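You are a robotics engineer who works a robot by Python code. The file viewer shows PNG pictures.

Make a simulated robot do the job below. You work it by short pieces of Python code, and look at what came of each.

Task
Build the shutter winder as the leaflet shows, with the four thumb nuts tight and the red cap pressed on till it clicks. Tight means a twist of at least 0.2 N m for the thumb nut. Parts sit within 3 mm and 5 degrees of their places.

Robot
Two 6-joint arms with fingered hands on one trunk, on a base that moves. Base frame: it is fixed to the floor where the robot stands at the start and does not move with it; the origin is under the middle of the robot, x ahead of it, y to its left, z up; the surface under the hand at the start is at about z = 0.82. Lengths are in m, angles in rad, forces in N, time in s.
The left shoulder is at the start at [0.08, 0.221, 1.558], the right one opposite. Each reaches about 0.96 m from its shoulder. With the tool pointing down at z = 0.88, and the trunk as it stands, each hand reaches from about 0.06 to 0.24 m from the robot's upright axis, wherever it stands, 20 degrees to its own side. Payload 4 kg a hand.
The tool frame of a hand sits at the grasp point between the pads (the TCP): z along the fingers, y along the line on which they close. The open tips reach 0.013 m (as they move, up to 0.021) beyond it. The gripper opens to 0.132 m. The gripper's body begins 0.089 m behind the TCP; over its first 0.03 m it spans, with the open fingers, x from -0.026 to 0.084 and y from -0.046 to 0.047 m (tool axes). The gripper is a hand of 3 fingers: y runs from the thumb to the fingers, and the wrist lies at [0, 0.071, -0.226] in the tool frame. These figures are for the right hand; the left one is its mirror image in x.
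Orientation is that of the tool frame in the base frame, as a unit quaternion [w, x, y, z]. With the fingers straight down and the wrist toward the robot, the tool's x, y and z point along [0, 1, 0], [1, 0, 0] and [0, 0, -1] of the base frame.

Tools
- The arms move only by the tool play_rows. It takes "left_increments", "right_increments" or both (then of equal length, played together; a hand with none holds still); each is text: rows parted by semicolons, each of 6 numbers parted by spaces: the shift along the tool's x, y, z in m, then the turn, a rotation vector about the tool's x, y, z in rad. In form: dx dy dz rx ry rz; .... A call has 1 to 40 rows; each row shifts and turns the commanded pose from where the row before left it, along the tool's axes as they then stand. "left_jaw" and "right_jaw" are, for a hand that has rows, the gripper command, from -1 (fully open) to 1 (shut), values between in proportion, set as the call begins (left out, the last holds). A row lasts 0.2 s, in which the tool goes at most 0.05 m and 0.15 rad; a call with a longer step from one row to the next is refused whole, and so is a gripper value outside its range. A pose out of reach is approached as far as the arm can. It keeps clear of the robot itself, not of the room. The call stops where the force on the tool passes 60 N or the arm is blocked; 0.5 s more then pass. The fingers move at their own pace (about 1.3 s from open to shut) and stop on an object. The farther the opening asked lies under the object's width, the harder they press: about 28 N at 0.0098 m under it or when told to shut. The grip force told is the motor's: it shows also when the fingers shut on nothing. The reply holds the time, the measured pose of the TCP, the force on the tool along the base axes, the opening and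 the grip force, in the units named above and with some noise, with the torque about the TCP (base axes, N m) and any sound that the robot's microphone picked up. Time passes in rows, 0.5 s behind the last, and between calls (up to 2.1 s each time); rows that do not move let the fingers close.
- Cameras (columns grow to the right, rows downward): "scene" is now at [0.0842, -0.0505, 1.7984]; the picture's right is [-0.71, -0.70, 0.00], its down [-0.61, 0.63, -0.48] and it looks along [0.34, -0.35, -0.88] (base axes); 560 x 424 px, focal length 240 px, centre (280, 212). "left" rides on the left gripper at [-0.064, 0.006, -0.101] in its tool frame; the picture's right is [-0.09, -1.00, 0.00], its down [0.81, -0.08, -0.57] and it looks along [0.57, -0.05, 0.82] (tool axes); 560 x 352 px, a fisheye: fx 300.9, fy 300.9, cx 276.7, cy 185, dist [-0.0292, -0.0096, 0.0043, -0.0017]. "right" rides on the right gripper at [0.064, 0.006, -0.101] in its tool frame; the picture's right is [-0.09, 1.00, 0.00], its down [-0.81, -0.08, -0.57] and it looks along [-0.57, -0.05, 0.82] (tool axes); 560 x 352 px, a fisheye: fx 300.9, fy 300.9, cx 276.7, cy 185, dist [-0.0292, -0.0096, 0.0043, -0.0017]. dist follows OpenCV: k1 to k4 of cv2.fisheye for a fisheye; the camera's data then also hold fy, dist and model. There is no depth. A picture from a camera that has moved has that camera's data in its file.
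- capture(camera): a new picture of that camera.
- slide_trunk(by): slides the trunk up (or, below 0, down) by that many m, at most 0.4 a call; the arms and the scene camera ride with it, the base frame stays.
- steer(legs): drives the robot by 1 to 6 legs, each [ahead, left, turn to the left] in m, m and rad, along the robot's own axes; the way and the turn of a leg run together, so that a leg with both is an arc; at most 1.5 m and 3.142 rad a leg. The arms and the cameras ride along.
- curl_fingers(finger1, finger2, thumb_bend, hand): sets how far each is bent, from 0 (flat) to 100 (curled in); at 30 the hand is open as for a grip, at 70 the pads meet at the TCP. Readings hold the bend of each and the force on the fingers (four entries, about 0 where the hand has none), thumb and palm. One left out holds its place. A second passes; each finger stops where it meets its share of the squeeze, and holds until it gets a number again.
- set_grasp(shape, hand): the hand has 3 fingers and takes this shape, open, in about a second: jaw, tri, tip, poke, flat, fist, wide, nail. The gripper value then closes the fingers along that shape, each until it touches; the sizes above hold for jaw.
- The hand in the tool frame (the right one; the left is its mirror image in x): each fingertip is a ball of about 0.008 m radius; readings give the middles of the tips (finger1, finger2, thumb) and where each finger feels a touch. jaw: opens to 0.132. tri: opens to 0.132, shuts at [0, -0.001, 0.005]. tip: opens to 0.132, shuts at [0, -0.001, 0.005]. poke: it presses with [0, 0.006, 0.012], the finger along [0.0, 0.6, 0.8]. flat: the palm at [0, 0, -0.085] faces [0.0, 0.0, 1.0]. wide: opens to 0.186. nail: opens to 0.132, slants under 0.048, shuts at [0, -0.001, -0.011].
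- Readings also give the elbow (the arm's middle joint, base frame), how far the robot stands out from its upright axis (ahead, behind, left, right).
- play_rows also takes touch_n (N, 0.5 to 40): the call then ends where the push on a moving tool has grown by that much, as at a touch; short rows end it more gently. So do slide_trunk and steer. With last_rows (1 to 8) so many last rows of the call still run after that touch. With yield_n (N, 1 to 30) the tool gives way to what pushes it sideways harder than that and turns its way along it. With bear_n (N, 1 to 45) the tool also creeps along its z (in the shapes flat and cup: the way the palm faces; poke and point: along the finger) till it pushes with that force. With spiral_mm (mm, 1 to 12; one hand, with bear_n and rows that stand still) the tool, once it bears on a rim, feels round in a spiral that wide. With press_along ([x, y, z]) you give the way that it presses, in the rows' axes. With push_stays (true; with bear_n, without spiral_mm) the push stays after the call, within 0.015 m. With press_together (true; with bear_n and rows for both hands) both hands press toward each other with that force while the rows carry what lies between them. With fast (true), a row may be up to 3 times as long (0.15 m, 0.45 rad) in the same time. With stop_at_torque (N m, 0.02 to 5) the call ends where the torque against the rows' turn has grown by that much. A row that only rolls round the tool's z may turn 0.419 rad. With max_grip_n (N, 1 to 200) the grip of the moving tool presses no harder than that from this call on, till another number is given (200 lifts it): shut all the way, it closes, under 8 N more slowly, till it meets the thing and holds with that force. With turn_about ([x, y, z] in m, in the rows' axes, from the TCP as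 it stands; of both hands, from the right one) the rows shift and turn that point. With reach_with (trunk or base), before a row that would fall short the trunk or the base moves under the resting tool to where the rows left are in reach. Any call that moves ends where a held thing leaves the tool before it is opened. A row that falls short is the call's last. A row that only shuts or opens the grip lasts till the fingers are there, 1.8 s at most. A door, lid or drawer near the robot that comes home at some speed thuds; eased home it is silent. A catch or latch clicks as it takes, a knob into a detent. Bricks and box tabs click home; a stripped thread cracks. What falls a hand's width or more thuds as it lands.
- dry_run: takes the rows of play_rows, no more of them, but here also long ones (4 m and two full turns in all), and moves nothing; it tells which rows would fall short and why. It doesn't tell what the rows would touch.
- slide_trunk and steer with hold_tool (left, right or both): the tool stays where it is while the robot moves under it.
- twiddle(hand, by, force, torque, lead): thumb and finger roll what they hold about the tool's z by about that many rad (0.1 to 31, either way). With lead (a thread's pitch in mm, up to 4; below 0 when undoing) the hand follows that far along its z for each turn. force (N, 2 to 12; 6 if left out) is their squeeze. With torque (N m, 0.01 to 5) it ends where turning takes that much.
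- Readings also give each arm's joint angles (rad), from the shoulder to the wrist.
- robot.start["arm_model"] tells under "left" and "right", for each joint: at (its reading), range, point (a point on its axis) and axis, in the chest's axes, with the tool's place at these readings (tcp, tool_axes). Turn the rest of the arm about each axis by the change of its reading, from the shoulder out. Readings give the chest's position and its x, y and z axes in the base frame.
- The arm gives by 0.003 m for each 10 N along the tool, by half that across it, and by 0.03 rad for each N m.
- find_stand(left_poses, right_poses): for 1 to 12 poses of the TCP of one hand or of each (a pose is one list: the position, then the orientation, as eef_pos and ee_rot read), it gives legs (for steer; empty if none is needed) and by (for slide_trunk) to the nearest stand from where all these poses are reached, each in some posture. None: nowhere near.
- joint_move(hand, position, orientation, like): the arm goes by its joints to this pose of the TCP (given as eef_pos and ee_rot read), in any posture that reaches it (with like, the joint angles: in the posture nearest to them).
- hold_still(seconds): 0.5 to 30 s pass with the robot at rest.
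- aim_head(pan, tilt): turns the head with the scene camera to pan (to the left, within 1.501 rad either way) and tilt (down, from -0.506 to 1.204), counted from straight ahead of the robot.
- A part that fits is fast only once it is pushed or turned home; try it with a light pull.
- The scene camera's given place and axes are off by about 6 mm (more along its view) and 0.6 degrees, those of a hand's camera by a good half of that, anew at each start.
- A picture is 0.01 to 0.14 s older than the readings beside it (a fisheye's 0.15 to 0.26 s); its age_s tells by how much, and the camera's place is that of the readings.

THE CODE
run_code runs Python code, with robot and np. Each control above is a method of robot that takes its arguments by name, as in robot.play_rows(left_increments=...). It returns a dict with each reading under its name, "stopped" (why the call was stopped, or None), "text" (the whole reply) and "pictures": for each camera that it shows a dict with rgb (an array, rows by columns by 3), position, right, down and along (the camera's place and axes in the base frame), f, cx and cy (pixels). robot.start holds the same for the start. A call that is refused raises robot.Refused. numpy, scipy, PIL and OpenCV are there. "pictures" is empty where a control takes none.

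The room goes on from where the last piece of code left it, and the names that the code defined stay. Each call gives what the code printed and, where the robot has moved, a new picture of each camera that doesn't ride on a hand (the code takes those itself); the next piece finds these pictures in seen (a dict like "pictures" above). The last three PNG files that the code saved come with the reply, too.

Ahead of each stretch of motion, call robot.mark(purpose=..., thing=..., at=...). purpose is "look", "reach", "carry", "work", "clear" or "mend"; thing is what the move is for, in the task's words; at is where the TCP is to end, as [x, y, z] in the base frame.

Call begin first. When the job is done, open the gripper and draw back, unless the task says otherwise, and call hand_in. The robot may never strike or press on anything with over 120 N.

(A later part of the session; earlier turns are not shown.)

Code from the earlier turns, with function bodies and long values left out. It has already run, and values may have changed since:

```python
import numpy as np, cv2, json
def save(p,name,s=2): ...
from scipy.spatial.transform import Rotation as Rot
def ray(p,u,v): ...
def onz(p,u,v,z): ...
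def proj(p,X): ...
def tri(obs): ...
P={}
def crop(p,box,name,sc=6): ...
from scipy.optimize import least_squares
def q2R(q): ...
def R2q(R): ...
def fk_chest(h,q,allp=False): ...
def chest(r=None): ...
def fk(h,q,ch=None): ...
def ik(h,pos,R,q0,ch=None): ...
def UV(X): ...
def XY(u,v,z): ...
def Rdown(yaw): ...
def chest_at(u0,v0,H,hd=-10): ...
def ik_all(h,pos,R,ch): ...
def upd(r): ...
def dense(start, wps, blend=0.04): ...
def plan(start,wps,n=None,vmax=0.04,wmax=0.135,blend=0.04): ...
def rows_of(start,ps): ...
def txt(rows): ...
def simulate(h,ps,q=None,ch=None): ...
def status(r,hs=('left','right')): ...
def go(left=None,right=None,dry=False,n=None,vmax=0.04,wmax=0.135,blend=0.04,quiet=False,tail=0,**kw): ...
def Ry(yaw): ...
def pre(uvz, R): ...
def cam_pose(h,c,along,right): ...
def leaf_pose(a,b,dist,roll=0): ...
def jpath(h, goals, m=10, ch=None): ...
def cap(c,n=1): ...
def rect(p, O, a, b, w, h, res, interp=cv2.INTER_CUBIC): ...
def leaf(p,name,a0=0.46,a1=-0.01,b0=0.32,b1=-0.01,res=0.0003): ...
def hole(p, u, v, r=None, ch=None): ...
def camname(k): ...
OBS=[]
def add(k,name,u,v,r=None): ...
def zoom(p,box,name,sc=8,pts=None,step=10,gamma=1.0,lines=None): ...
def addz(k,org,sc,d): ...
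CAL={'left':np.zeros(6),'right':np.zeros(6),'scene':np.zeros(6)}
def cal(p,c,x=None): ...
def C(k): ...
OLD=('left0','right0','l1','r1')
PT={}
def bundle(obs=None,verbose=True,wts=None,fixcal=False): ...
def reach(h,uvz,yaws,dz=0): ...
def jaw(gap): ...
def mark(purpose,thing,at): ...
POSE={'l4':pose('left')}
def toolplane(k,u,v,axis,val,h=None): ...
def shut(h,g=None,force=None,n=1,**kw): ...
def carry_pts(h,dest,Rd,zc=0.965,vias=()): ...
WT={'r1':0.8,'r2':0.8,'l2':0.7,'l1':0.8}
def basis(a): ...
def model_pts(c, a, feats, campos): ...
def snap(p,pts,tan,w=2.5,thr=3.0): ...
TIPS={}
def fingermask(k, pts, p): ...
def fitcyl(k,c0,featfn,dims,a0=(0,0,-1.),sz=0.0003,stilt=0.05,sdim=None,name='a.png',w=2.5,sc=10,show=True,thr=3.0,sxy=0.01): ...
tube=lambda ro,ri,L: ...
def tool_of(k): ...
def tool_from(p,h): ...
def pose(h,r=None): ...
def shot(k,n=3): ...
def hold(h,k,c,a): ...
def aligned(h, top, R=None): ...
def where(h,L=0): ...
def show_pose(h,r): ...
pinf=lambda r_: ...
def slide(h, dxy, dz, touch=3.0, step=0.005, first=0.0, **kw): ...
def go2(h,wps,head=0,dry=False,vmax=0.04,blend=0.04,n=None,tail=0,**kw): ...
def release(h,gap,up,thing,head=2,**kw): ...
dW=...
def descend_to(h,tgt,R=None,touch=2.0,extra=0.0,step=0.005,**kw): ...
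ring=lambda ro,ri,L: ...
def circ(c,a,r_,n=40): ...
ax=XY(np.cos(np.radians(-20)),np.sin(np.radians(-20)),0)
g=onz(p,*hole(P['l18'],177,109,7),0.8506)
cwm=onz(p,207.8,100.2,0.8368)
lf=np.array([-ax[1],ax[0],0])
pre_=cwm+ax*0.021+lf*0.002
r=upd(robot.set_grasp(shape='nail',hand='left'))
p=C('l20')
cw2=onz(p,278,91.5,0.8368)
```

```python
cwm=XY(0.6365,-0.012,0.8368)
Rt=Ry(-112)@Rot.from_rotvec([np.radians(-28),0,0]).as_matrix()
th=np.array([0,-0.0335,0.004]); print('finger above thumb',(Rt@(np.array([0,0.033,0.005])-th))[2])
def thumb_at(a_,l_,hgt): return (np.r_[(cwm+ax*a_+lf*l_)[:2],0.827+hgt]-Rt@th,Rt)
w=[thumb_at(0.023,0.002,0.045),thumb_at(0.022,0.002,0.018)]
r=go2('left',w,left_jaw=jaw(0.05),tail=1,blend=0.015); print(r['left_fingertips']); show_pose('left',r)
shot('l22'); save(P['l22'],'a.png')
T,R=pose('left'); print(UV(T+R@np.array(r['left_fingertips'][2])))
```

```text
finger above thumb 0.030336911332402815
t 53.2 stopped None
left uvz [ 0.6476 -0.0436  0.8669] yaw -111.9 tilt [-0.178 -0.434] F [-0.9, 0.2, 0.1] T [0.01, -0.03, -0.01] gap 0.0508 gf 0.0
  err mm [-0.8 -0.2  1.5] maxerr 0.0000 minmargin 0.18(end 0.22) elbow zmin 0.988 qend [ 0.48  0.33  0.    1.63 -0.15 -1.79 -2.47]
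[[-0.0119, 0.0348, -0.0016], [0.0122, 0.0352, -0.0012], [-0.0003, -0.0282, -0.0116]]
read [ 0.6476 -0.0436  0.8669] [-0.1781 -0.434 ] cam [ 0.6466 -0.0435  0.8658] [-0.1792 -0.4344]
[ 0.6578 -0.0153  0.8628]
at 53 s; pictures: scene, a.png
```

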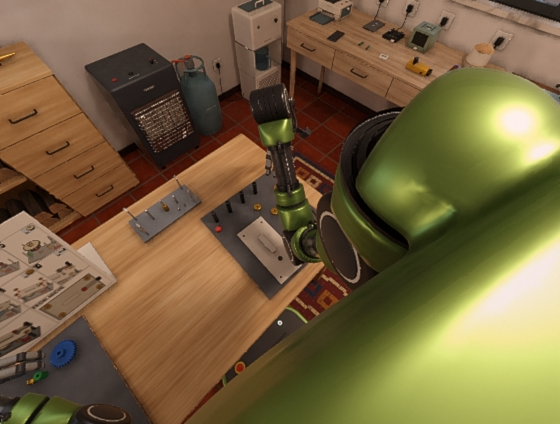

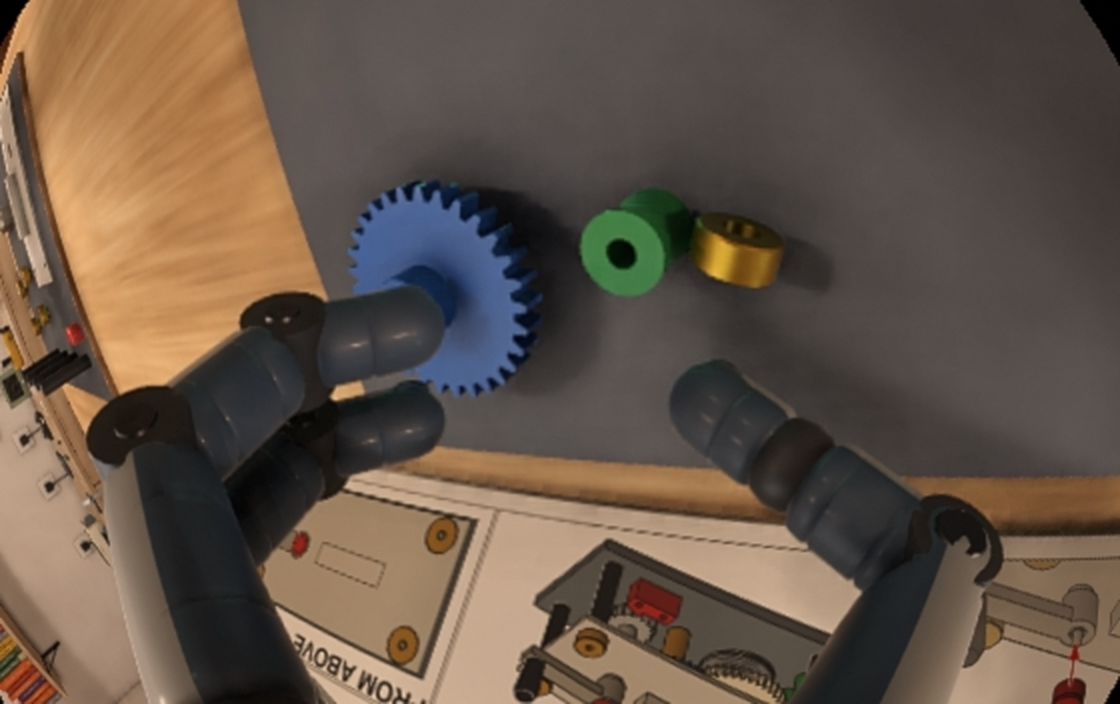

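```python
T,Rt=pose('left'); th=np.array(r['left_fingertips'][2])
for nme,(u,v),x in [('tip',(705,400),0),('tj3',(790,464),-0.003),('tj2',(955,535),-0.011),('fj3',(283,313),-0.021)]:
    q=toolplane('l22',u/2-.5,v/2-.5,0,x); print(nme,q,UV(T+Rt@q))
w=[thumb_at(0.021,0.002,0.018),thumb_at(0.004,0.002,0.0175)]
r=go2('left',w,tail=2,blend=0.005,vmax=0.005); show_pose('left',r); print(r['left_finger forces'])
shot('l23'); save(P['l23'],'a.png')
T,R=pose('left'); print(UV(T+R@np.array(r['left_fingertips'][2])))
```

```text
tip [ 0.     -0.0285 -0.0121] [ 0.6583 -0.0149  0.8631]
tj3 [-0.003  -0.0395 -0.0328] [0.6628 0.0042 0.8761]
tj2 [-0.011  -0.0595 -0.0569] [0.6663 0.0341 0.888 ]
fj3 [-0.021   0.046  -0.0258] [ 0.6166 -0.062   0.9102]
t 55.6 stopped None
left uvz [ 0.6307 -0.0413  0.8477] yaw -111.9 tilt [-0.178 -0.434] F [-0.3, 0.4, -0.1] T [-0.01, -0.01, 0.07] gap 0.0501 gf 0.0
  err mm [ 0.2 -1.1  0.3] maxerr 0.0000 minmargin 0.22(end 0.25) elbow zmin 0.998 qend [ 0.5   0.28  0.    1.64 -0.15 -1.76 -2.49]
read [ 0.6307 -0.0413  0.8477] [-0.1781 -0.434 ] cam [ 0.63   -0.0408  0.8478] [-0.1791 -0.4344]
[0.0, 0.0, 0.1, 0.1, 0.0, 0.0]
[ 0.6434 -0.009   0.8409]
at 56 s; pictures: scene, a.png
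```

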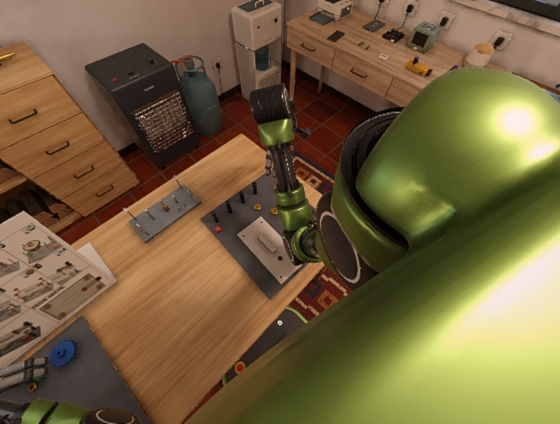

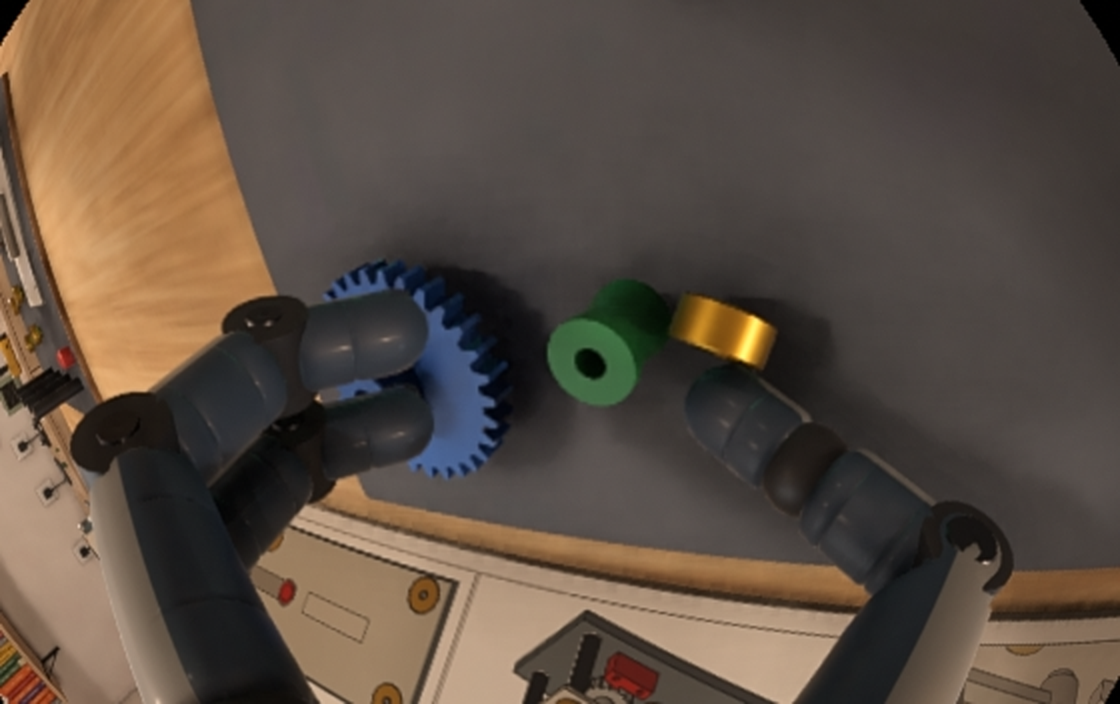

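```python
T,R=pose('left')
w=[(T-ax*0.009,R),(T-ax*0.012+lf*0.002-[0,0,0.002],R),(T-ax*0.030+lf*0.005-[0,0,0.002],R)]
r=go2('left',w,tail=1,blend=0.003,vmax=0.005,touch_n=5); print(r['left_finger forces'])
shot('l24'); save(P['l24'],'a.png')
```

```text
t 57.9 stopped None
left uvz [ 0.6058 -0.0255  0.8449] yaw -111.9 tilt [-0.178 -0.434] F [-0.4, 0.9, -0.2] T [0.03, -0.02, 0.01] gap 0.0501 gf 0.0
  err mm [ 1.5 -0.5 -1.2] maxerr 0.0000 minmargin 0.24(end 0.24) elbow zmin 0.993 qend [ 0.55  0.24  0.    1.7  -0.14 -1.76 -2.54]
[0.0, 0.1, 0.1, 0.1, 0.1, 0.0]
at 58 s; pictures: scene, a.png
```

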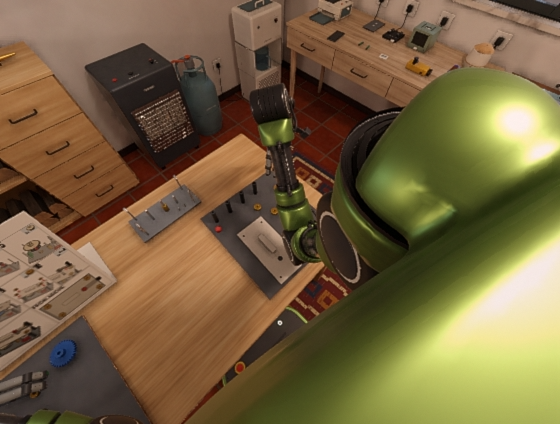

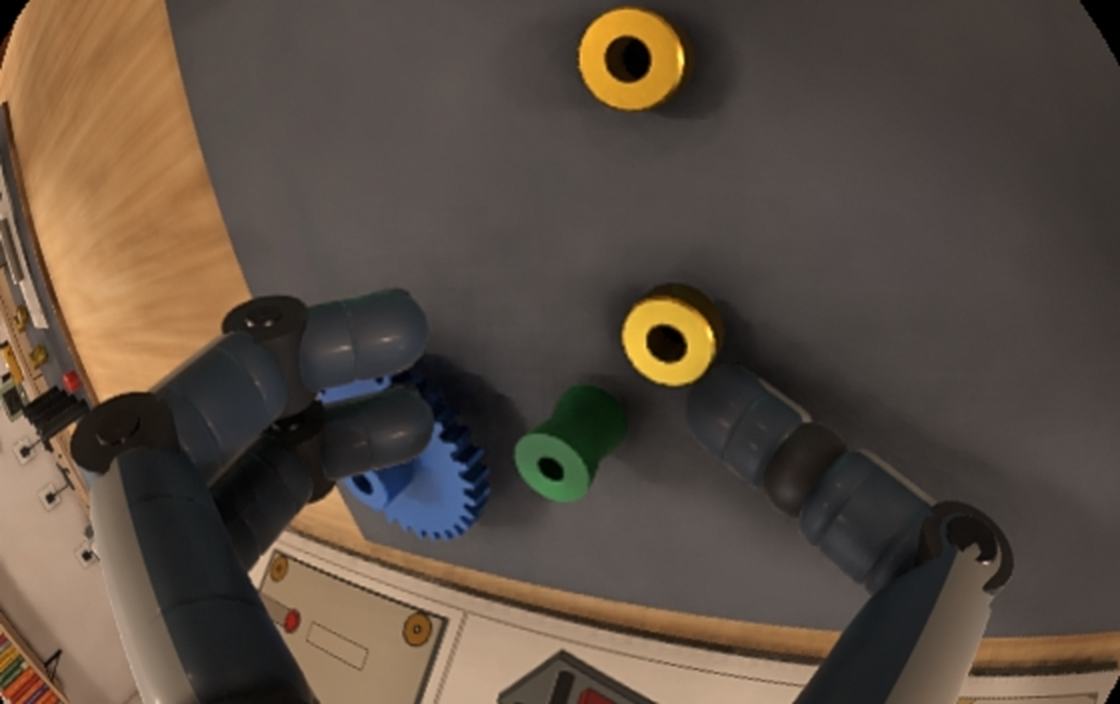

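```python
print(r['left_fingertips'])
p=C('l24'); PT['w1']=onz(p,*hole(P['l24'],333,171,14),0.8365); print(UV(PT['w1']))
add('l24','w2',313.5,29,14)
T,R=pose('left'); mark('mend','short brass washer',PT['w1'])
w=[(T+ax*0.003+lf*0.002+[0,0,0.025],R),(np.r_[PT['w1'][:2],0.866],Ry(-118))]
r=go2('left',w,tail=3,blend=0.02,head=0); 
r=shut('left',0.031,n=3); print(r['left_bend'])
shot('l25'); save(P['l25'],'a.png'); show_pose('left',r)
```

```text
[[-0.0126, 0.033, -0.0104], [0.0112, 0.0329, -0.0085], [0.0005, -0.0337, -0.0101]]
[ 0.607  -0.006   0.8365]
t 59.7 stopped None
left uvz [ 0.6058 -0.0054  0.8674] yaw -118.1 tilt [0. 0.] F [-0.4, 0.6, -0.4] T [-0.02, 0.02, 0.01] gap 0.0501 gf 0.1
  err mm [-1.5  0.9  0.7] maxerr 0.0000 minmargin 0.21(end 0.44) elbow zmin 0.975 qend [ 0.43  0.05  0.    1.98 -0.42 -1.45 -2.56]
t 61.3 stopped None
left uvz [ 0.6057 -0.0053  0.8674] yaw -118.1 tilt [-0.    -0.002] F [0.0, 0.6, -0.4] T [0.02, -0.03, 0.01] gap 0.0308 gf 0.1
[[-0.0124, 0.023, -0.0113], [0.0125, 0.0239, -0.0109], [0.0004, -0.0236, -0.0116]] [0.0, 0.0, 0.0, 0.0, 0.0, 0.0]
[66.0, 65.0, 48.0]
read [ 0.6057 -0.0053  0.8674] [-0.0003 -0.002 ] cam [ 0.6054 -0.0052  0.8666] [-0.0026 -0.0021]
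at 61 s; pictures: scene, a.png
```

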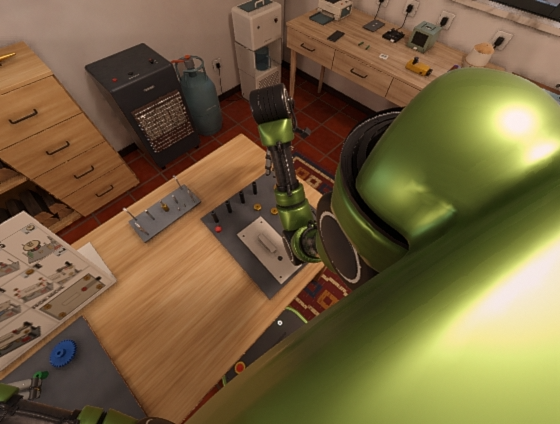

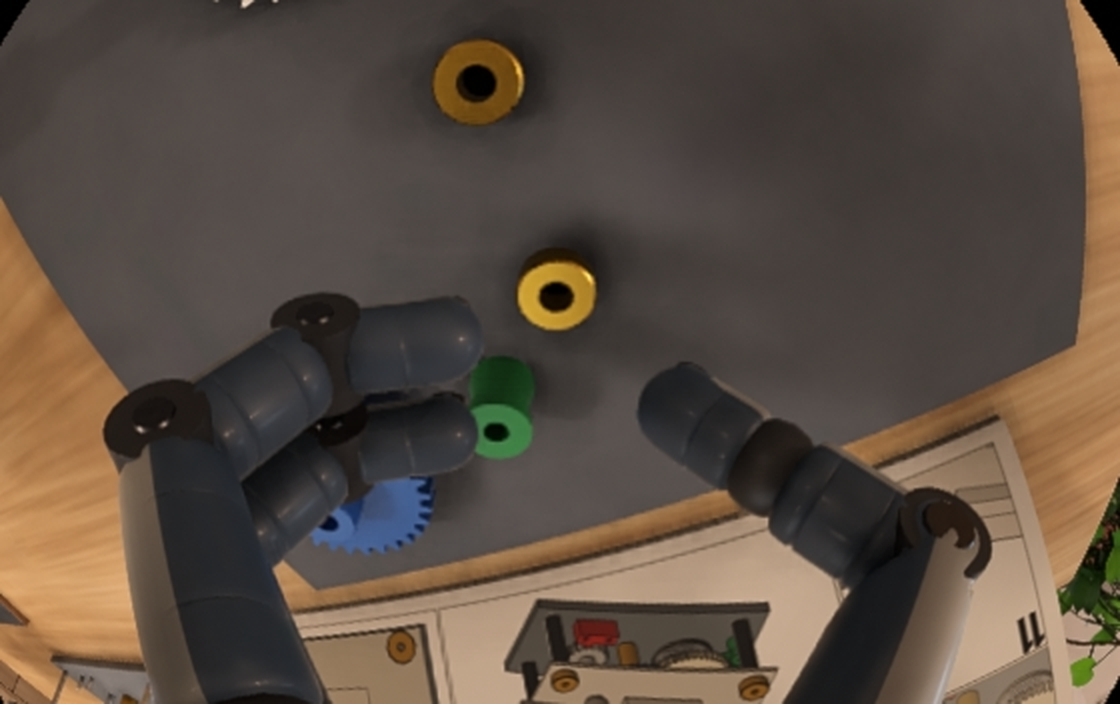

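```python
def sphere_outline(p,c,r_):
    d=c-p['position']; return proj(p,circ(c,d/np.linalg.norm(d),r_))
TIPS['l4']=[[-0.0117,0.028,0.0053],[0.0118,0.028,0.005],[0.0,-0.0284,0.004]]
ims=[]
for k in ('l4','l25'):
    T,R=tool_of(k); p=C(k)
    ims.append(zoom(P[k],(180,120,380,250),None,7,gamma=0.6,lines=[sphere_outline(p,T+R@np.array(t),0.008) for t in TIPS[k]]))
ims[0].save('a.png'); ims[1].save('b.png')
```

```text
at 61 s; pictures: a.png, b.png
```

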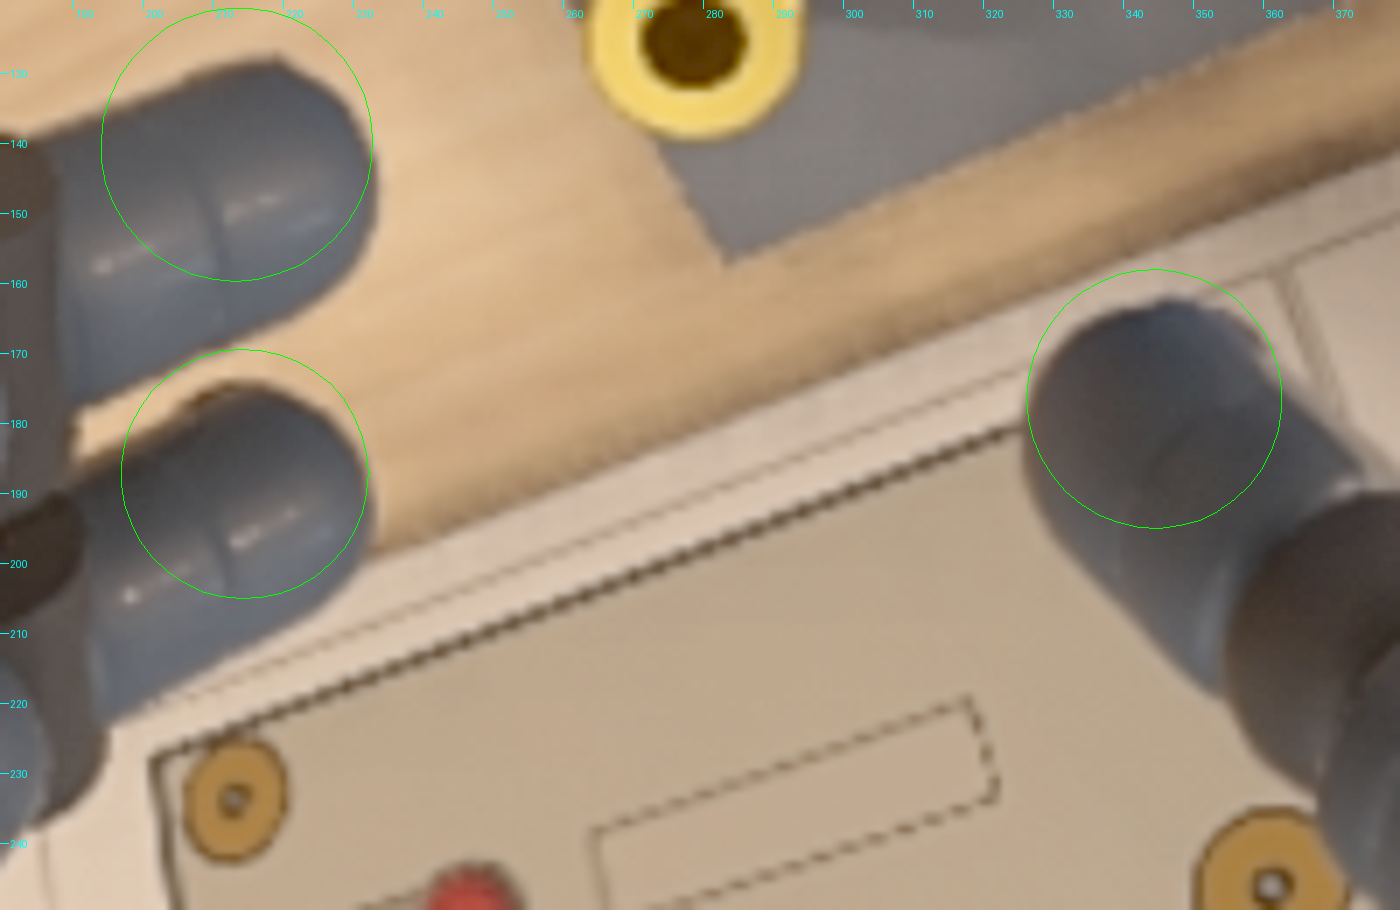

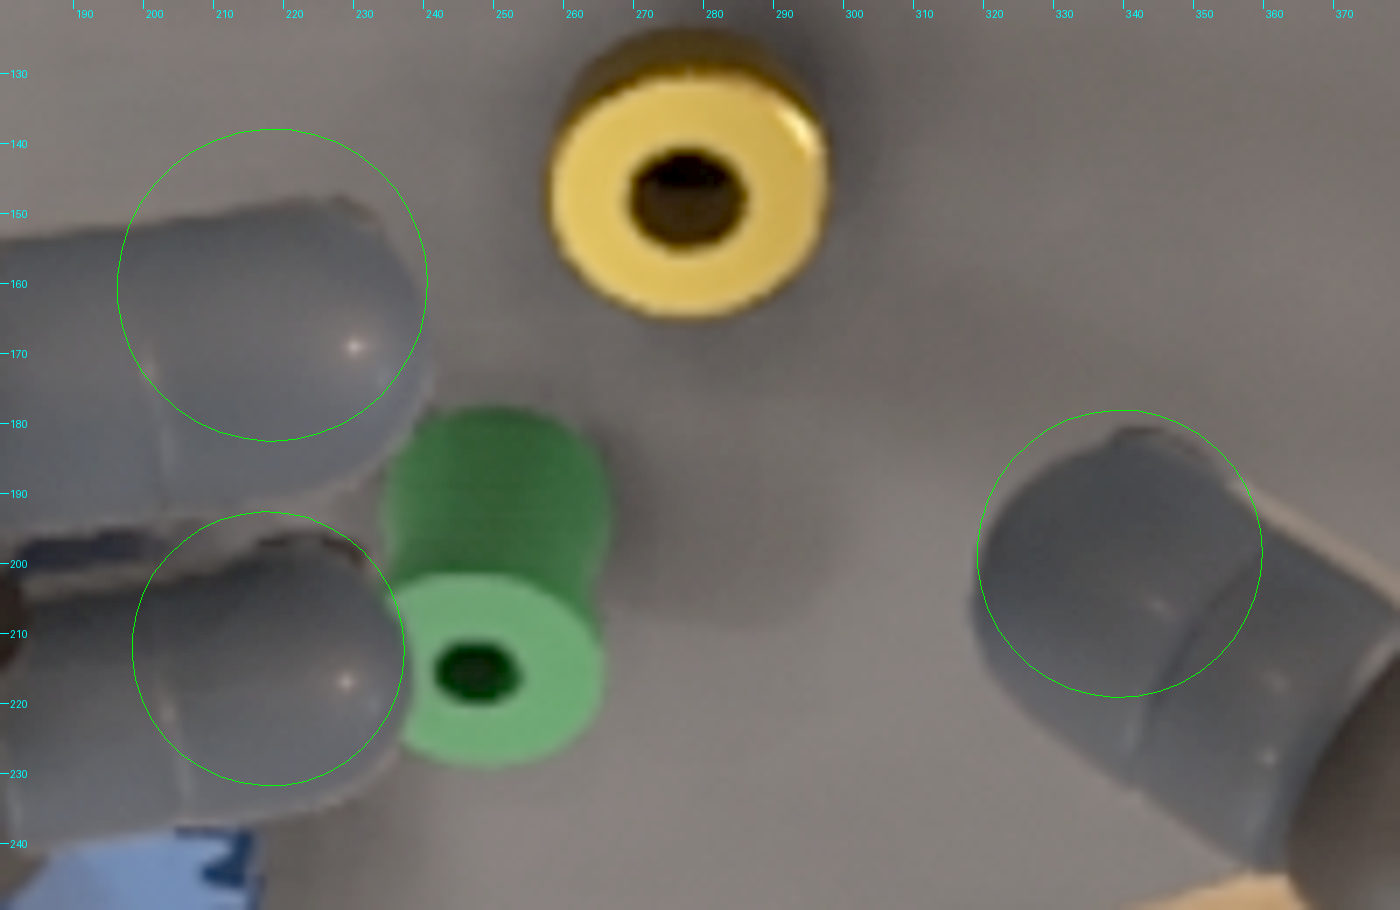

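```python
TOBS={'left':[],'right':[]}
for k,offs in (('l4',[(0.6,7),(1.2,4.7),(-0.5,4.8)]),('l25',[(0.8,9.8),(1,5),(-1,5)])):
    T,R=tool_of(k)
    for t,o in zip(TIPS[k],offs): TOBS['left'].append((k,T+R@np.array(t),proj(C(k),T+R@np.array(t))[0]+o))
def auto(k,name,X,r_,ch=None):
    u,v=proj(C(k),X)[0]; u2,v2=hole(P[k],u,v,r_,ch); print(k,name,np.round([u2-u,v2-v],1)); add(k,name,u2,v2)
for k,r_ in (('l18',7),('l20',10),('l22',11),('l23',11),('l24',10),('l25',9)): auto(k,'green1',PT['green1'],r_)
for k,r_ in (('l18',8),('l20',11)): auto(k,'blue',PT['blue'],r_)
auto('l25','w2',PT['w2'],14); auto('l25','w1b',PT['w1'],13); auto('l24','w1b',PT['w1'],14)
import inspect
def bundle(obs=None,verbose=0.1,wts=None,fixcal=False):
    obs=obs or OBS; wts=wts or WT
    names=sorted(set(o[1] for o in obs)); cnt={n_:sum(o[1]==n_ for o in obs) for n_ in names}
    names=[n_ for n_ in names if cnt[n_]>1 or (n_[-2:] in('_b','_t') and sum(cnt.get(n_[:-2]+s_,0) for s_ in ('_b','_t'))>2)]
    obs=[o for o in obs if o[1] in names]; ix={n_:i for i,n_ in enumerate(names)}
    X0=[]
    for n_ in names:
        ob=[(C(k),u,v) for k,m,u,v in obs if m==n_]
        X0.append(PT[n_] if n_ in PT else (tri(ob)[0] if len(ob)>1 else onz(*ob[0],0.85)))
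    keys=sorted(set(o[0] for o in obs)); kx={k:i for i,k in enumerate(keys)}
    by={k:(np.array([ix[o[1]] for o in obs if o[0]==k]),np.array([o[2:] for o in obs if o[0]==k])) for k in keys}
    nk=len(keys); PK={k:{a:b for a,b in P[k].items() if a!='rgb'} for k in P}
    def f(x,full=False):
        cl={'left':x[:6],'right':x[6:12]}; odo=x[12:15]; pe=x[15:15+6*nk].reshape(-1,6); X=x[15+6*nk:].reshape(-1,3); res=[]; out={}
        for k in keys:
            p=cal(PK[k],camname(k),cl[camname(k)]+pe[kx[k]]); XX=X[by[k][0]]
            if k in OLD: XX=Rot.from_euler('z',odo[2]).apply(XX)+[odo[0],odo[1],0]
            e=proj(p,XX)-by[k][1]; out[k]=e; res.append(e.ravel()/wts.get(k,0.5))
        for c in ('left','right'):
            res+= [(cl[c]-CAL[c])/1e-6] if fixcal else [cl[c][:3]/0.003,cl[c][3:]/0.005]
            if TOBS[c]:
                p=cal(PK[TOBS[c][0][0]],c,cl[c]); T0,R0=tool_of(TOBS[c][0][0])
                e=proj(p,np.array([T0+R0@t for t in TT[c]]))-np.array([o[2] for o in TOBS[c]]); out['tips_'+c]=e; res.append(e.ravel()/1.5)
        res+=[odo/[0.003,0.003,0.003],(pe/np.array([0.0005]*3+[0.0012]*3)).ravel()]
        zb=[X[ix[n_]][2] for n_ in names if n_.endswith('_b') or n_ in('cNR','cFR','cNL','cFL')]
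        if zb: res.append((np.array(zb)-np.mean(zb))/0.0004)
        for n_ in names:
            if n_.endswith('_t') and n_[:-2]+'_b' in ix: res.append((X[ix[n_]]-X[ix[n_[:-2]+'_b']])[:2]/0.0002)
        for grp in (('n1','n2','n3','n4'),('w1','w2','w1b'),('green1','green2'),('cA','cB','cC','cD'),('pawlA','pawlB'),('sNR_t','sFR_t','sNL_t','sFL_t'),('qR_t','qL_t'),('gN_t','gF_t'),('k1','k2','k3','k4')):
            z=np.array([X[ix[n_]][2] for n_ in grp if n_ in ix])
            if len(z)>1: res.append((z-z.mean())/0.0002)
        return out if full else np.concatenate(res)
    TT={c:[tool_of(k)[1].T@(X_-tool_of(k)[0]) for k,X_,_ in TOBS[c]] for c in TOBS}
    x0=np.r_[CAL['left'],CAL['right'],np.zeros(3+6*nk),np.array(X0).ravel()]
    s_=least_squares(f,x0,loss='soft_l1',f_scale=2.0,x_scale=0.001,max_nfev=12)
    x=s_.x; CAL['left']=x[:6].copy();CAL['right']=x[6:12].copy(); X=x[15+6*nk:].reshape(-1,3)
    for n_ in names: PT[n_]=X[ix[n_]].copy()
    cov=np.linalg.pinv(s_.jac.T@s_.jac); sd=np.sqrt(np.diag(cov))
    if verbose:
        print('cal',np.round(x[:12]*1000,1),'\nsd ',np.round(sd[:12]*1000,1),'odo',np.round(x[12:15]*1000,1))
        print({k:round(float(np.sqrt((e**2).mean())),2) for k,e in f(x,True).items()})
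        if verbose>0.5:
            for n_ in names: print(n_,UV(PT[n_]),np.round(sd[15+6*nk:].reshape(-1,3)[ix[n_]]*1000,1))
    return f(x,True)
e=bundle(verbose=1); print(e['tips_left'])
```

```text
l18 green1 [-0. -0.]
l20 green1 [ 2.4 -1.7]
l22 green1 [ 4.1 -2. ]
l23 green1 [ 3.8 -2.5]
l24 green1 [ 2.9 -2.1]
l25 green1 [ 0.2 -0.5]
l18 blue [-0.5  0.9]
l20 blue [ 1.4 -0.3]
l25 w2 [-1.8  2.2]
l25 w1b [-1.3  2. ]
l24 w1b [-0.  0.]
cal [-0.6 -4.9 -3.7 -5.2 -5.2 -0.6  2.2 -1.4  1.1  1.7  4.3 -2.1] 
sd  [0.3 0.4 0.8 2.5 1.6 1.7 1.1 1.1 1.  2.5 2.2 2.1] odo [0.3 0.1 0.3]
{'l1': 0.13, 'l12': 0.09, 'l14': 0.18, 'l18': 0.16, 'l2': 0.32, 'l20': 0.11, 'l22': 0.12, 'l23': 0.08, 'l24': 0.05, 'l25': 0.09, 'l4': 0.14, 'l5': 0.08, 'l7': 0.16, 'l8': 0.21, 'left0': 0.12, 'r1': 0.26, 'r2': 0.42, 'r3': 0.07, 'right0': 0.06, 'tips_left': 1.13}
blue [ 0.6371 -0.0952  0.8574] [0.5 0.5 0.8]
cA [ 0.5443 -0.7426  0.8372] [1.1 2.5 5.6]
cB [ 0.5499 -0.6644  0.8372] [1.3 3.7 5.6]
cFL [ 0.8844 -0.4148  0.831 ] [1.8 1.7 1.3]
cFR [ 0.8794 -0.6471  0.831 ] [1.4 1.5 1.2]
cNL [ 0.7739 -0.411   0.831 ] [1.3 1.3 1.3]
cNR [ 0.7701 -0.6439  0.8309] [1.2 1.6 1.2]
gF_b [ 0.8421 -0.4301  0.8311] [1.5 1.4 1.3]
gF_t [ 0.8421 -0.4301  0.8541] [1.5 1.4 2.1]
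gN_b [ 0.8182 -0.4308  0.8311] [1.1 1.2 1.3]
gN_t [ 0.8182 -0.4308  0.8541] [1.1 1.2 2.1]
green1 [ 0.6297 -0.0333  0.8486] [0.5 0.6 1. ]
green2 [ 0.436  -0.0356  0.8486] [1.  0.7 1. ]
n1 [ 0.5473 -0.8914  0.8521] [1.  0.9 7. ]
n2 [ 0.6029 -0.8844  0.8521] [1.8 0.9 7. ]
n3 [ 0.5402 -0.8056  0.8521] [1.  2.1 7. ]
n4 [ 0.5951 -0.7758  0.8521] [2.  2.5 7. ]
pL_b [ 0.8288 -0.4826  0.8311] [0.5 0.6 1.2]
pL_t [ 0.8288 -0.4826  0.8913] [0.5 0.6 1.5]
pM_b [ 0.8278 -0.5366  0.831 ] [0.4 0.7 1.2]
pM_t [ 0.8278 -0.5367  0.8932] [0.4 0.7 1. ]
pR_b [ 0.8266 -0.5803  0.8311] [0.5 0.9 1.2]
pR_t [ 0.8266 -0.5803  0.8759] [0.6 1.  1.7]
qL_b [ 0.7932 -0.5682  0.831 ] [0.5 0.7 1.2]
qL_t [ 0.7931 -0.5683  0.8471] [0.5 0.8 1.3]
qR_b [ 0.7927 -0.5915  0.8311] [1.1 1.4 1.3]
qR_t [ 0.7927 -0.5915  0.8471] [1.1 1.4 1.4]
sFL_b [ 0.8707 -0.4376  0.8311] [0.7 0.7 1.3]
sFL_t [ 0.8707 -0.4376  0.9097] [0.7 0.7 1.1]
sFR_b [ 0.8665 -0.6287  0.8311] [0.6 1.1 1.2]
sFR_t [ 0.8665 -0.6287  0.9097] [0.6 1.1 1.1]
sNL_b [ 0.7902 -0.437   0.831 ] [1.  1.1 1.2]
sNL_t [ 0.7902 -0.437   0.9097] [1.  1.1 1.1]
sNR_b [ 0.7868 -0.6267  0.8311] [0.9 1.1 1.2]
sNR_t [ 0.7868 -0.6267  0.9097] [0.9 1.1 1.1]
w1b [ 0.6053 -0.006   0.8353] [0.6 0.6 1.1]
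w2 [ 0.5492 -0.0013  0.8353] [0.5 0.5 1.1]
white [0.4806 0.0982 0.877 ] [1.  1.3 1.5]
[[-0.1493 -1.2973]
 [-0.6623  0.3653]
 [ 0.5962  0.3558]
 [-0.1247 -3.2532]
 [-0.265   0.4911]
 [ 1.139   0.6918]]
at 61 s; pictures: none, as the robot has not moved
```

```python
cw,_,_=fitcyl('l25',PT['w1b'],ring,dW,sz=0.0001,stilt=0.0005,show=False)
R=Ry(-118); tgt=np.r_[cw[:2],0.8305]-R[:,1]*0.002
r=go2('left',[(tgt+[0,0,0.012],R),(tgt,R)],vmax=0.012,blend=0.005,tail=1); show_pose('left',r)
shot('l26'); c,a,_=fitcyl('l26',cw,ring,dW,sz=0.0001,stilt=0.0005,name='b.png',w=4); T,R=POSE['l26']; print(R.T@(c-T)); zoom(P['l26'],(180,120,380,250),'a.png',6,gamma=0.7)
```

```text
fit top [ 0.6059 -0.0066  0.8353] axis [ 0. -0.] dims [9.38 4.06 9.43] n 82 rms 0.28
t 62.7 stopped None
left uvz [ 0.6064 -0.005   0.8315] yaw -118.1 tilt [-0.002 -0.002] F [-0.2, 0.3, -0.4] T [0.0, -0.02, -0.01] gap 0.0305 gf 0.1
  err mm [ 0.1  0.5 -1.2] maxerr 0.0000 minmargin 0.45(end 0.48) elbow zmin 0.974 qend [ 0.43  0.02  0.    1.9  -0.43 -1.35 -2.52]
read [ 0.6064 -0.005   0.8315] [-0.0023 -0.0017] cam [ 0.6069 -0.0044  0.8293] [-0.0029 -0.0015]
fit top [ 0.6041 -0.0054  0.8353] axis [ 0. -0.] dims [9.38 4.06 9.43] n 85 rms 0.29
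[-0.0021  0.0023 -0.006 ]
at 63 s; pictures: scene, b.png, a.png
```

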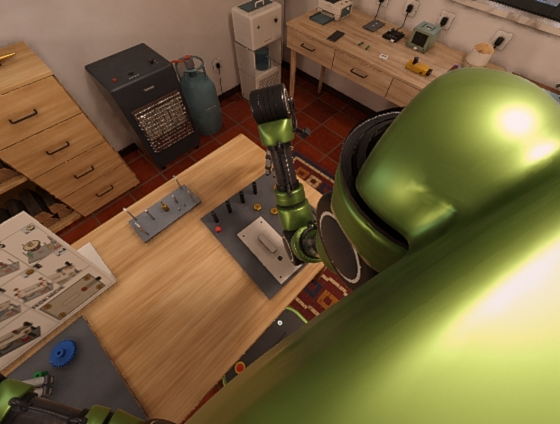

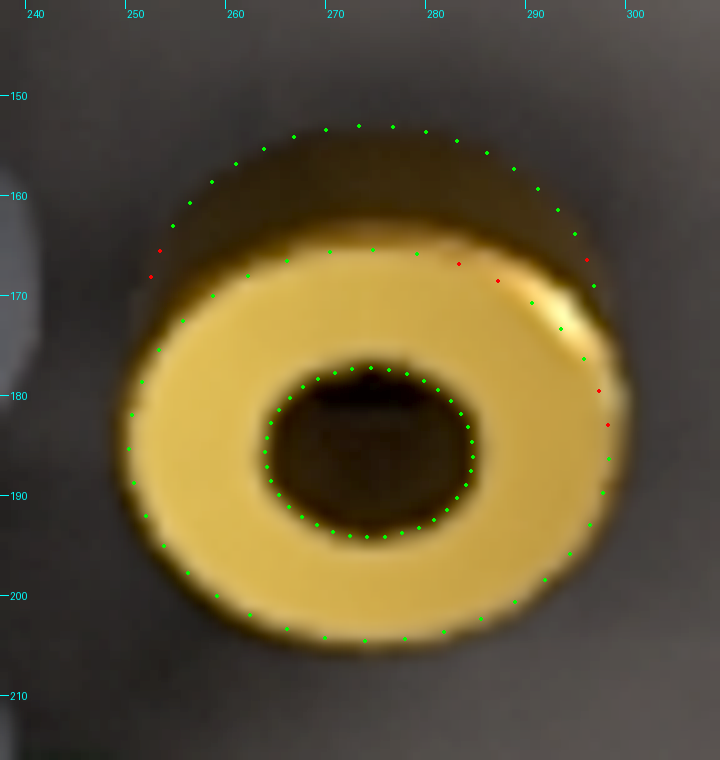

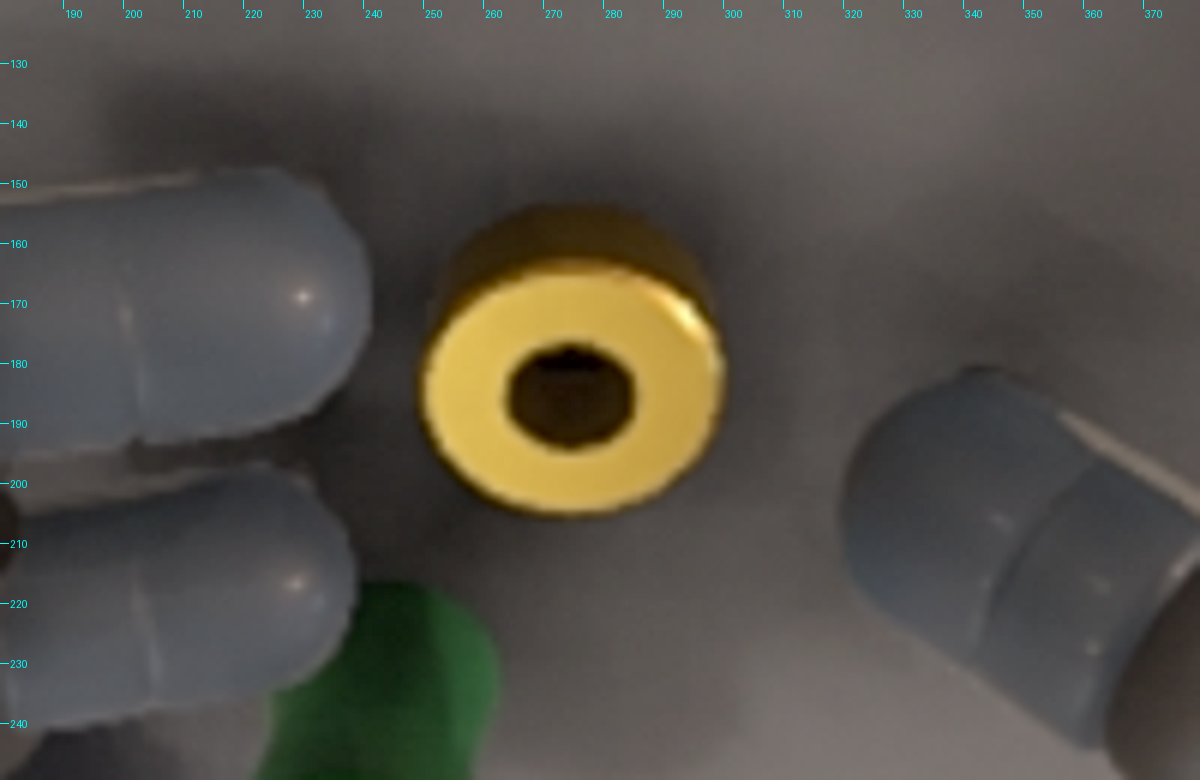

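```python
r=upd(robot.play_rows(left_increments=txt([np.array([-0.0018,0,0,0,0,0])]+[np.zeros(6)]*4),bear_n=3)); status(r,('left',)); show_pose('left',r); print(r['left_fingertips'],r.get('left_touch'),r['left_finger forces'],r.get('left_mean force'))
shot('l27'); c,a,_=fitcyl('l27',cw,ring,dW,sz=0.0001,stilt=0.0005,name='b.png',w=4,show=False); T,R=POSE['l27']; print(R.T@(c-T)); zoom(P['l27'],(180,120,380,250),'a.png',6,gamma=0.7)
```

```text
t 63.9 stopped None
left uvz [ 0.6057 -0.0034  0.8269] yaw -118.1 tilt [0. 0.] F [-0.4, 1.3, 2.1] T [0.02, -0.04, 0.02] gap 0.0307 gf 0.0
read [ 0.6057 -0.0034  0.8269] [0. 0.] cam [ 0.6064 -0.0042  0.8249] [-0.0013 -0.0006]
[[-0.0124, 0.023, -0.0113], [0.0125, 0.0239, -0.0109], [0.0005, -0.0251, -0.0121]] [None, None, [0.0, -0.024, -0.0009]] [0.0, 0.0, 0.1, 0.1, 2.2, 0.0] [-0.2, -0.13, 0.31]
fit top [ 0.6053 -0.0069  0.8353] axis [ 0. -0.] dims [9.38 4.06 9.43] n 88 rms 0.41
[ 0.0003  0.0029 -0.0104]
at 64 s; pictures: scene, a.png
```

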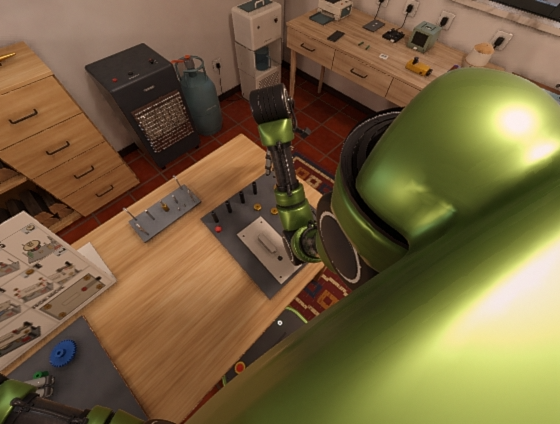

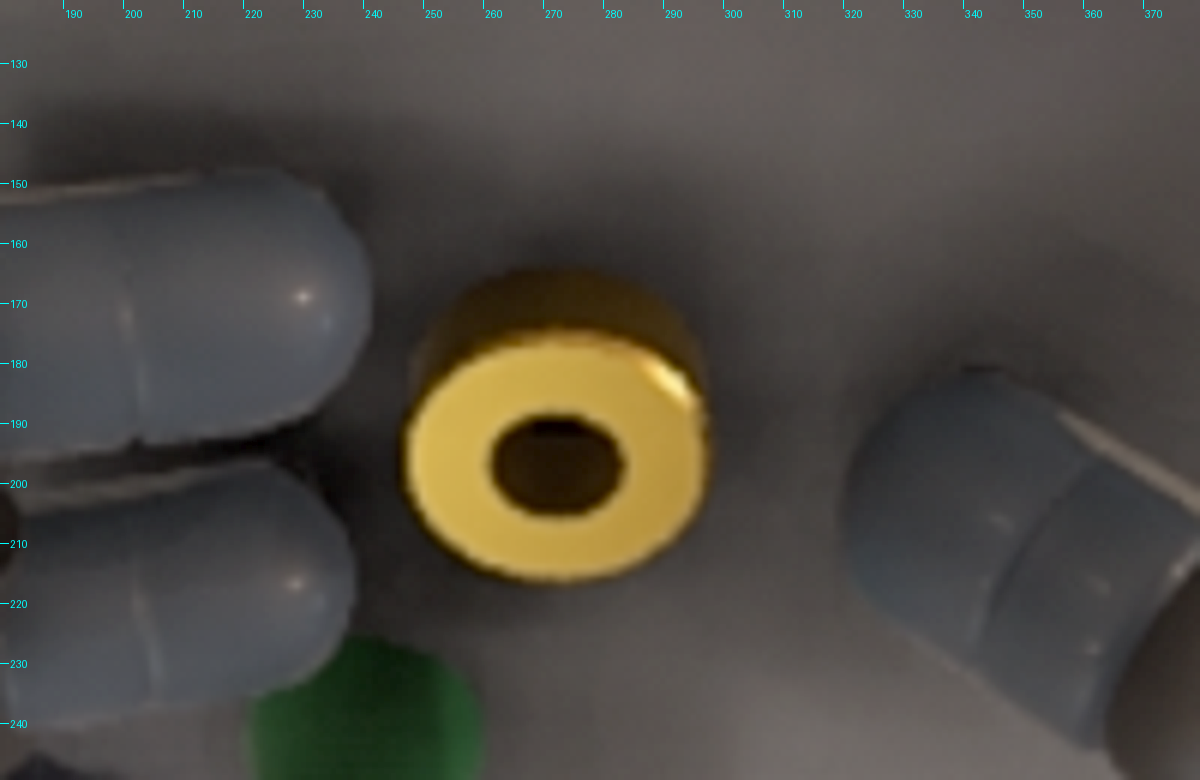

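```python
r=shut('left',0.008,force=7,n=6,bear_n=3); print(r.get('left_touch'),r.get('left_mean force')); show_pose('left',r)
shot('l28'); zoom(P['l28'],(180,120,380,250),'a.png',6,gamma=0.7)
```

```text
t 66.4 stopped None
left uvz [ 0.6061 -0.004   0.8247] yaw -118.1 tilt [0. 0.] F [1.9, -0.6, 4.9] T [0.01, 0.0, 0.0] gap 0.0148 gf 6.5
[[-0.0116, 0.0141, -0.0126], [0.0113, 0.0136, -0.0122], [0.0004, -0.014, -0.0143]] [2.4, 2.0, 0.0, 0.0, 5.4, 0.0]
[[-0.0069, 0.0074, -0.0069], [0.0061, 0.0093, -0.0077], [0.0004, -0.0094, -0.0098]] [0.47, 0.04, 2.2]
read [ 0.6061 -0.004   0.8247] [0. 0.] cam [ 0.6062 -0.0039  0.8236] [0.0001 0.0003]
at 66 s; pictures: scene, a.png
```

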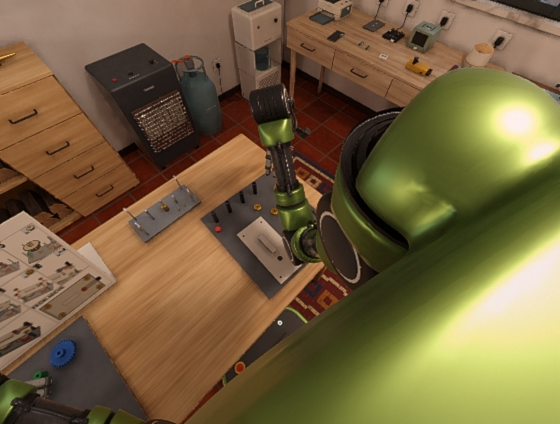

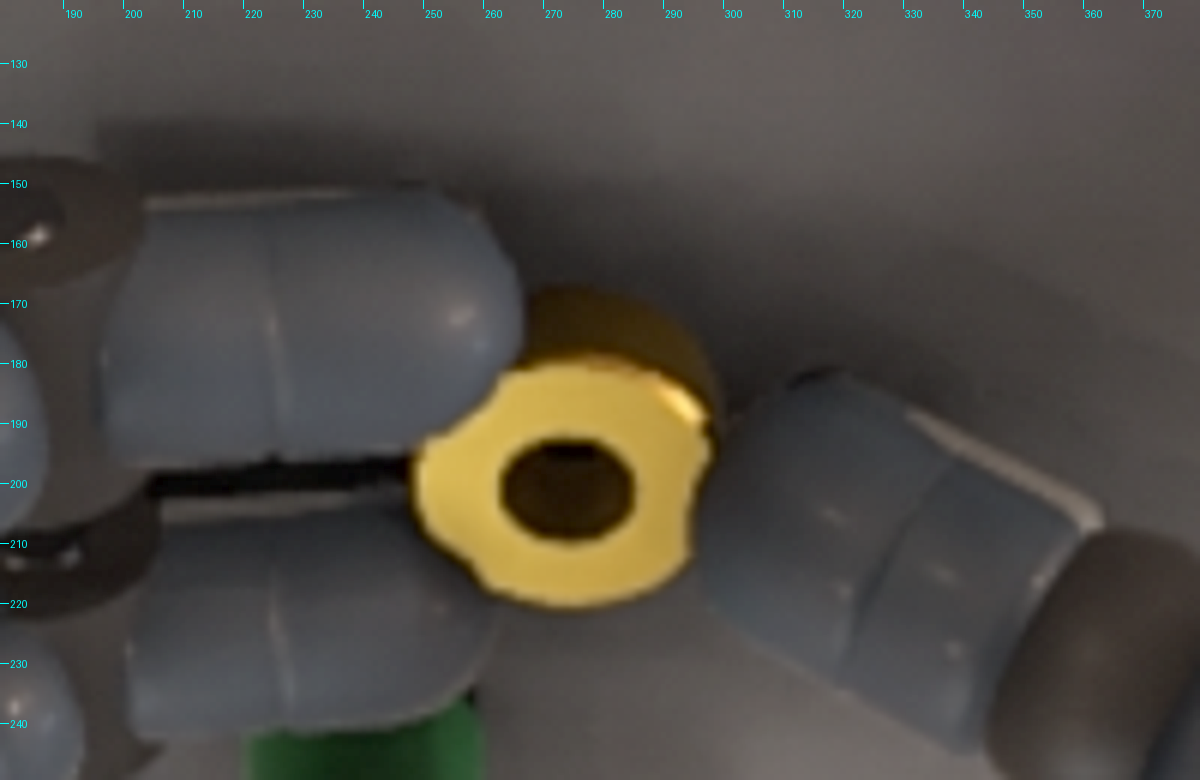

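```python
mark('carry','short brass washer',PT['pL_b']+[0,0,0.0])
T,R=pose('left')
r=go2('left',[(T+[0,0,0.022],R)],vmax=0.008,tail=1); print(r['left_fingertips'],r.get('left_touch'),r['left_finger forces'])
shot('l29'); zoom(P['l29'],(180,120,380,250),'a.png',6,gamma=0.7)
T,R=POSE['l29']; u,v=hole(P['l29'],274,200,15); c0=onz(C('l29'),u,v,T[2]+0.012)
c,a,_=fitcyl('l29',c0,ring,[0.0095,0.0043,0.0094],sz=0.001,stilt=0.1,w=3,name='b.png'); hold('left','l29',c,a)
```

```text
t 67.6 stopped None
left uvz [ 0.6069 -0.0033  0.846 ] yaw -118.1 tilt [0. 0.] F [0.2, 0.7, -0.4] T [-0.01, 0.02, -0.01] gap 0.013 gf 7.1
  err mm [-0.9  0.3 -0.9] maxerr 0.0000 minmargin 0.46(end 0.46) elbow zmin 0.976 qend [ 0.44  0.03  0.    1.93 -0.42 -1.39 -2.54]
[[-0.0122, 0.0137, -0.0109], [0.0124, 0.013, -0.0112], [0.0004, -0.014, -0.0143]] [[-0.0074, 0.0086, -0.0086], [0.0063, 0.0085, -0.0097], [0.0018, -0.007, -0.0121]] [2.6, 2.3, 0.0, 0.0, 3.8, 0.0]
fit top [ 0.6045 -0.0061  0.8564] axis [0.041 0.059] dims [9.5 4.3 9.4] n 53 rms 0.18
in hand (array([ 0.0004,  0.0026, -0.0117]), array([ 0.0104, -0.074 ,  0.9972]))
at 68 s; pictures: scene, a.png, b.png
```

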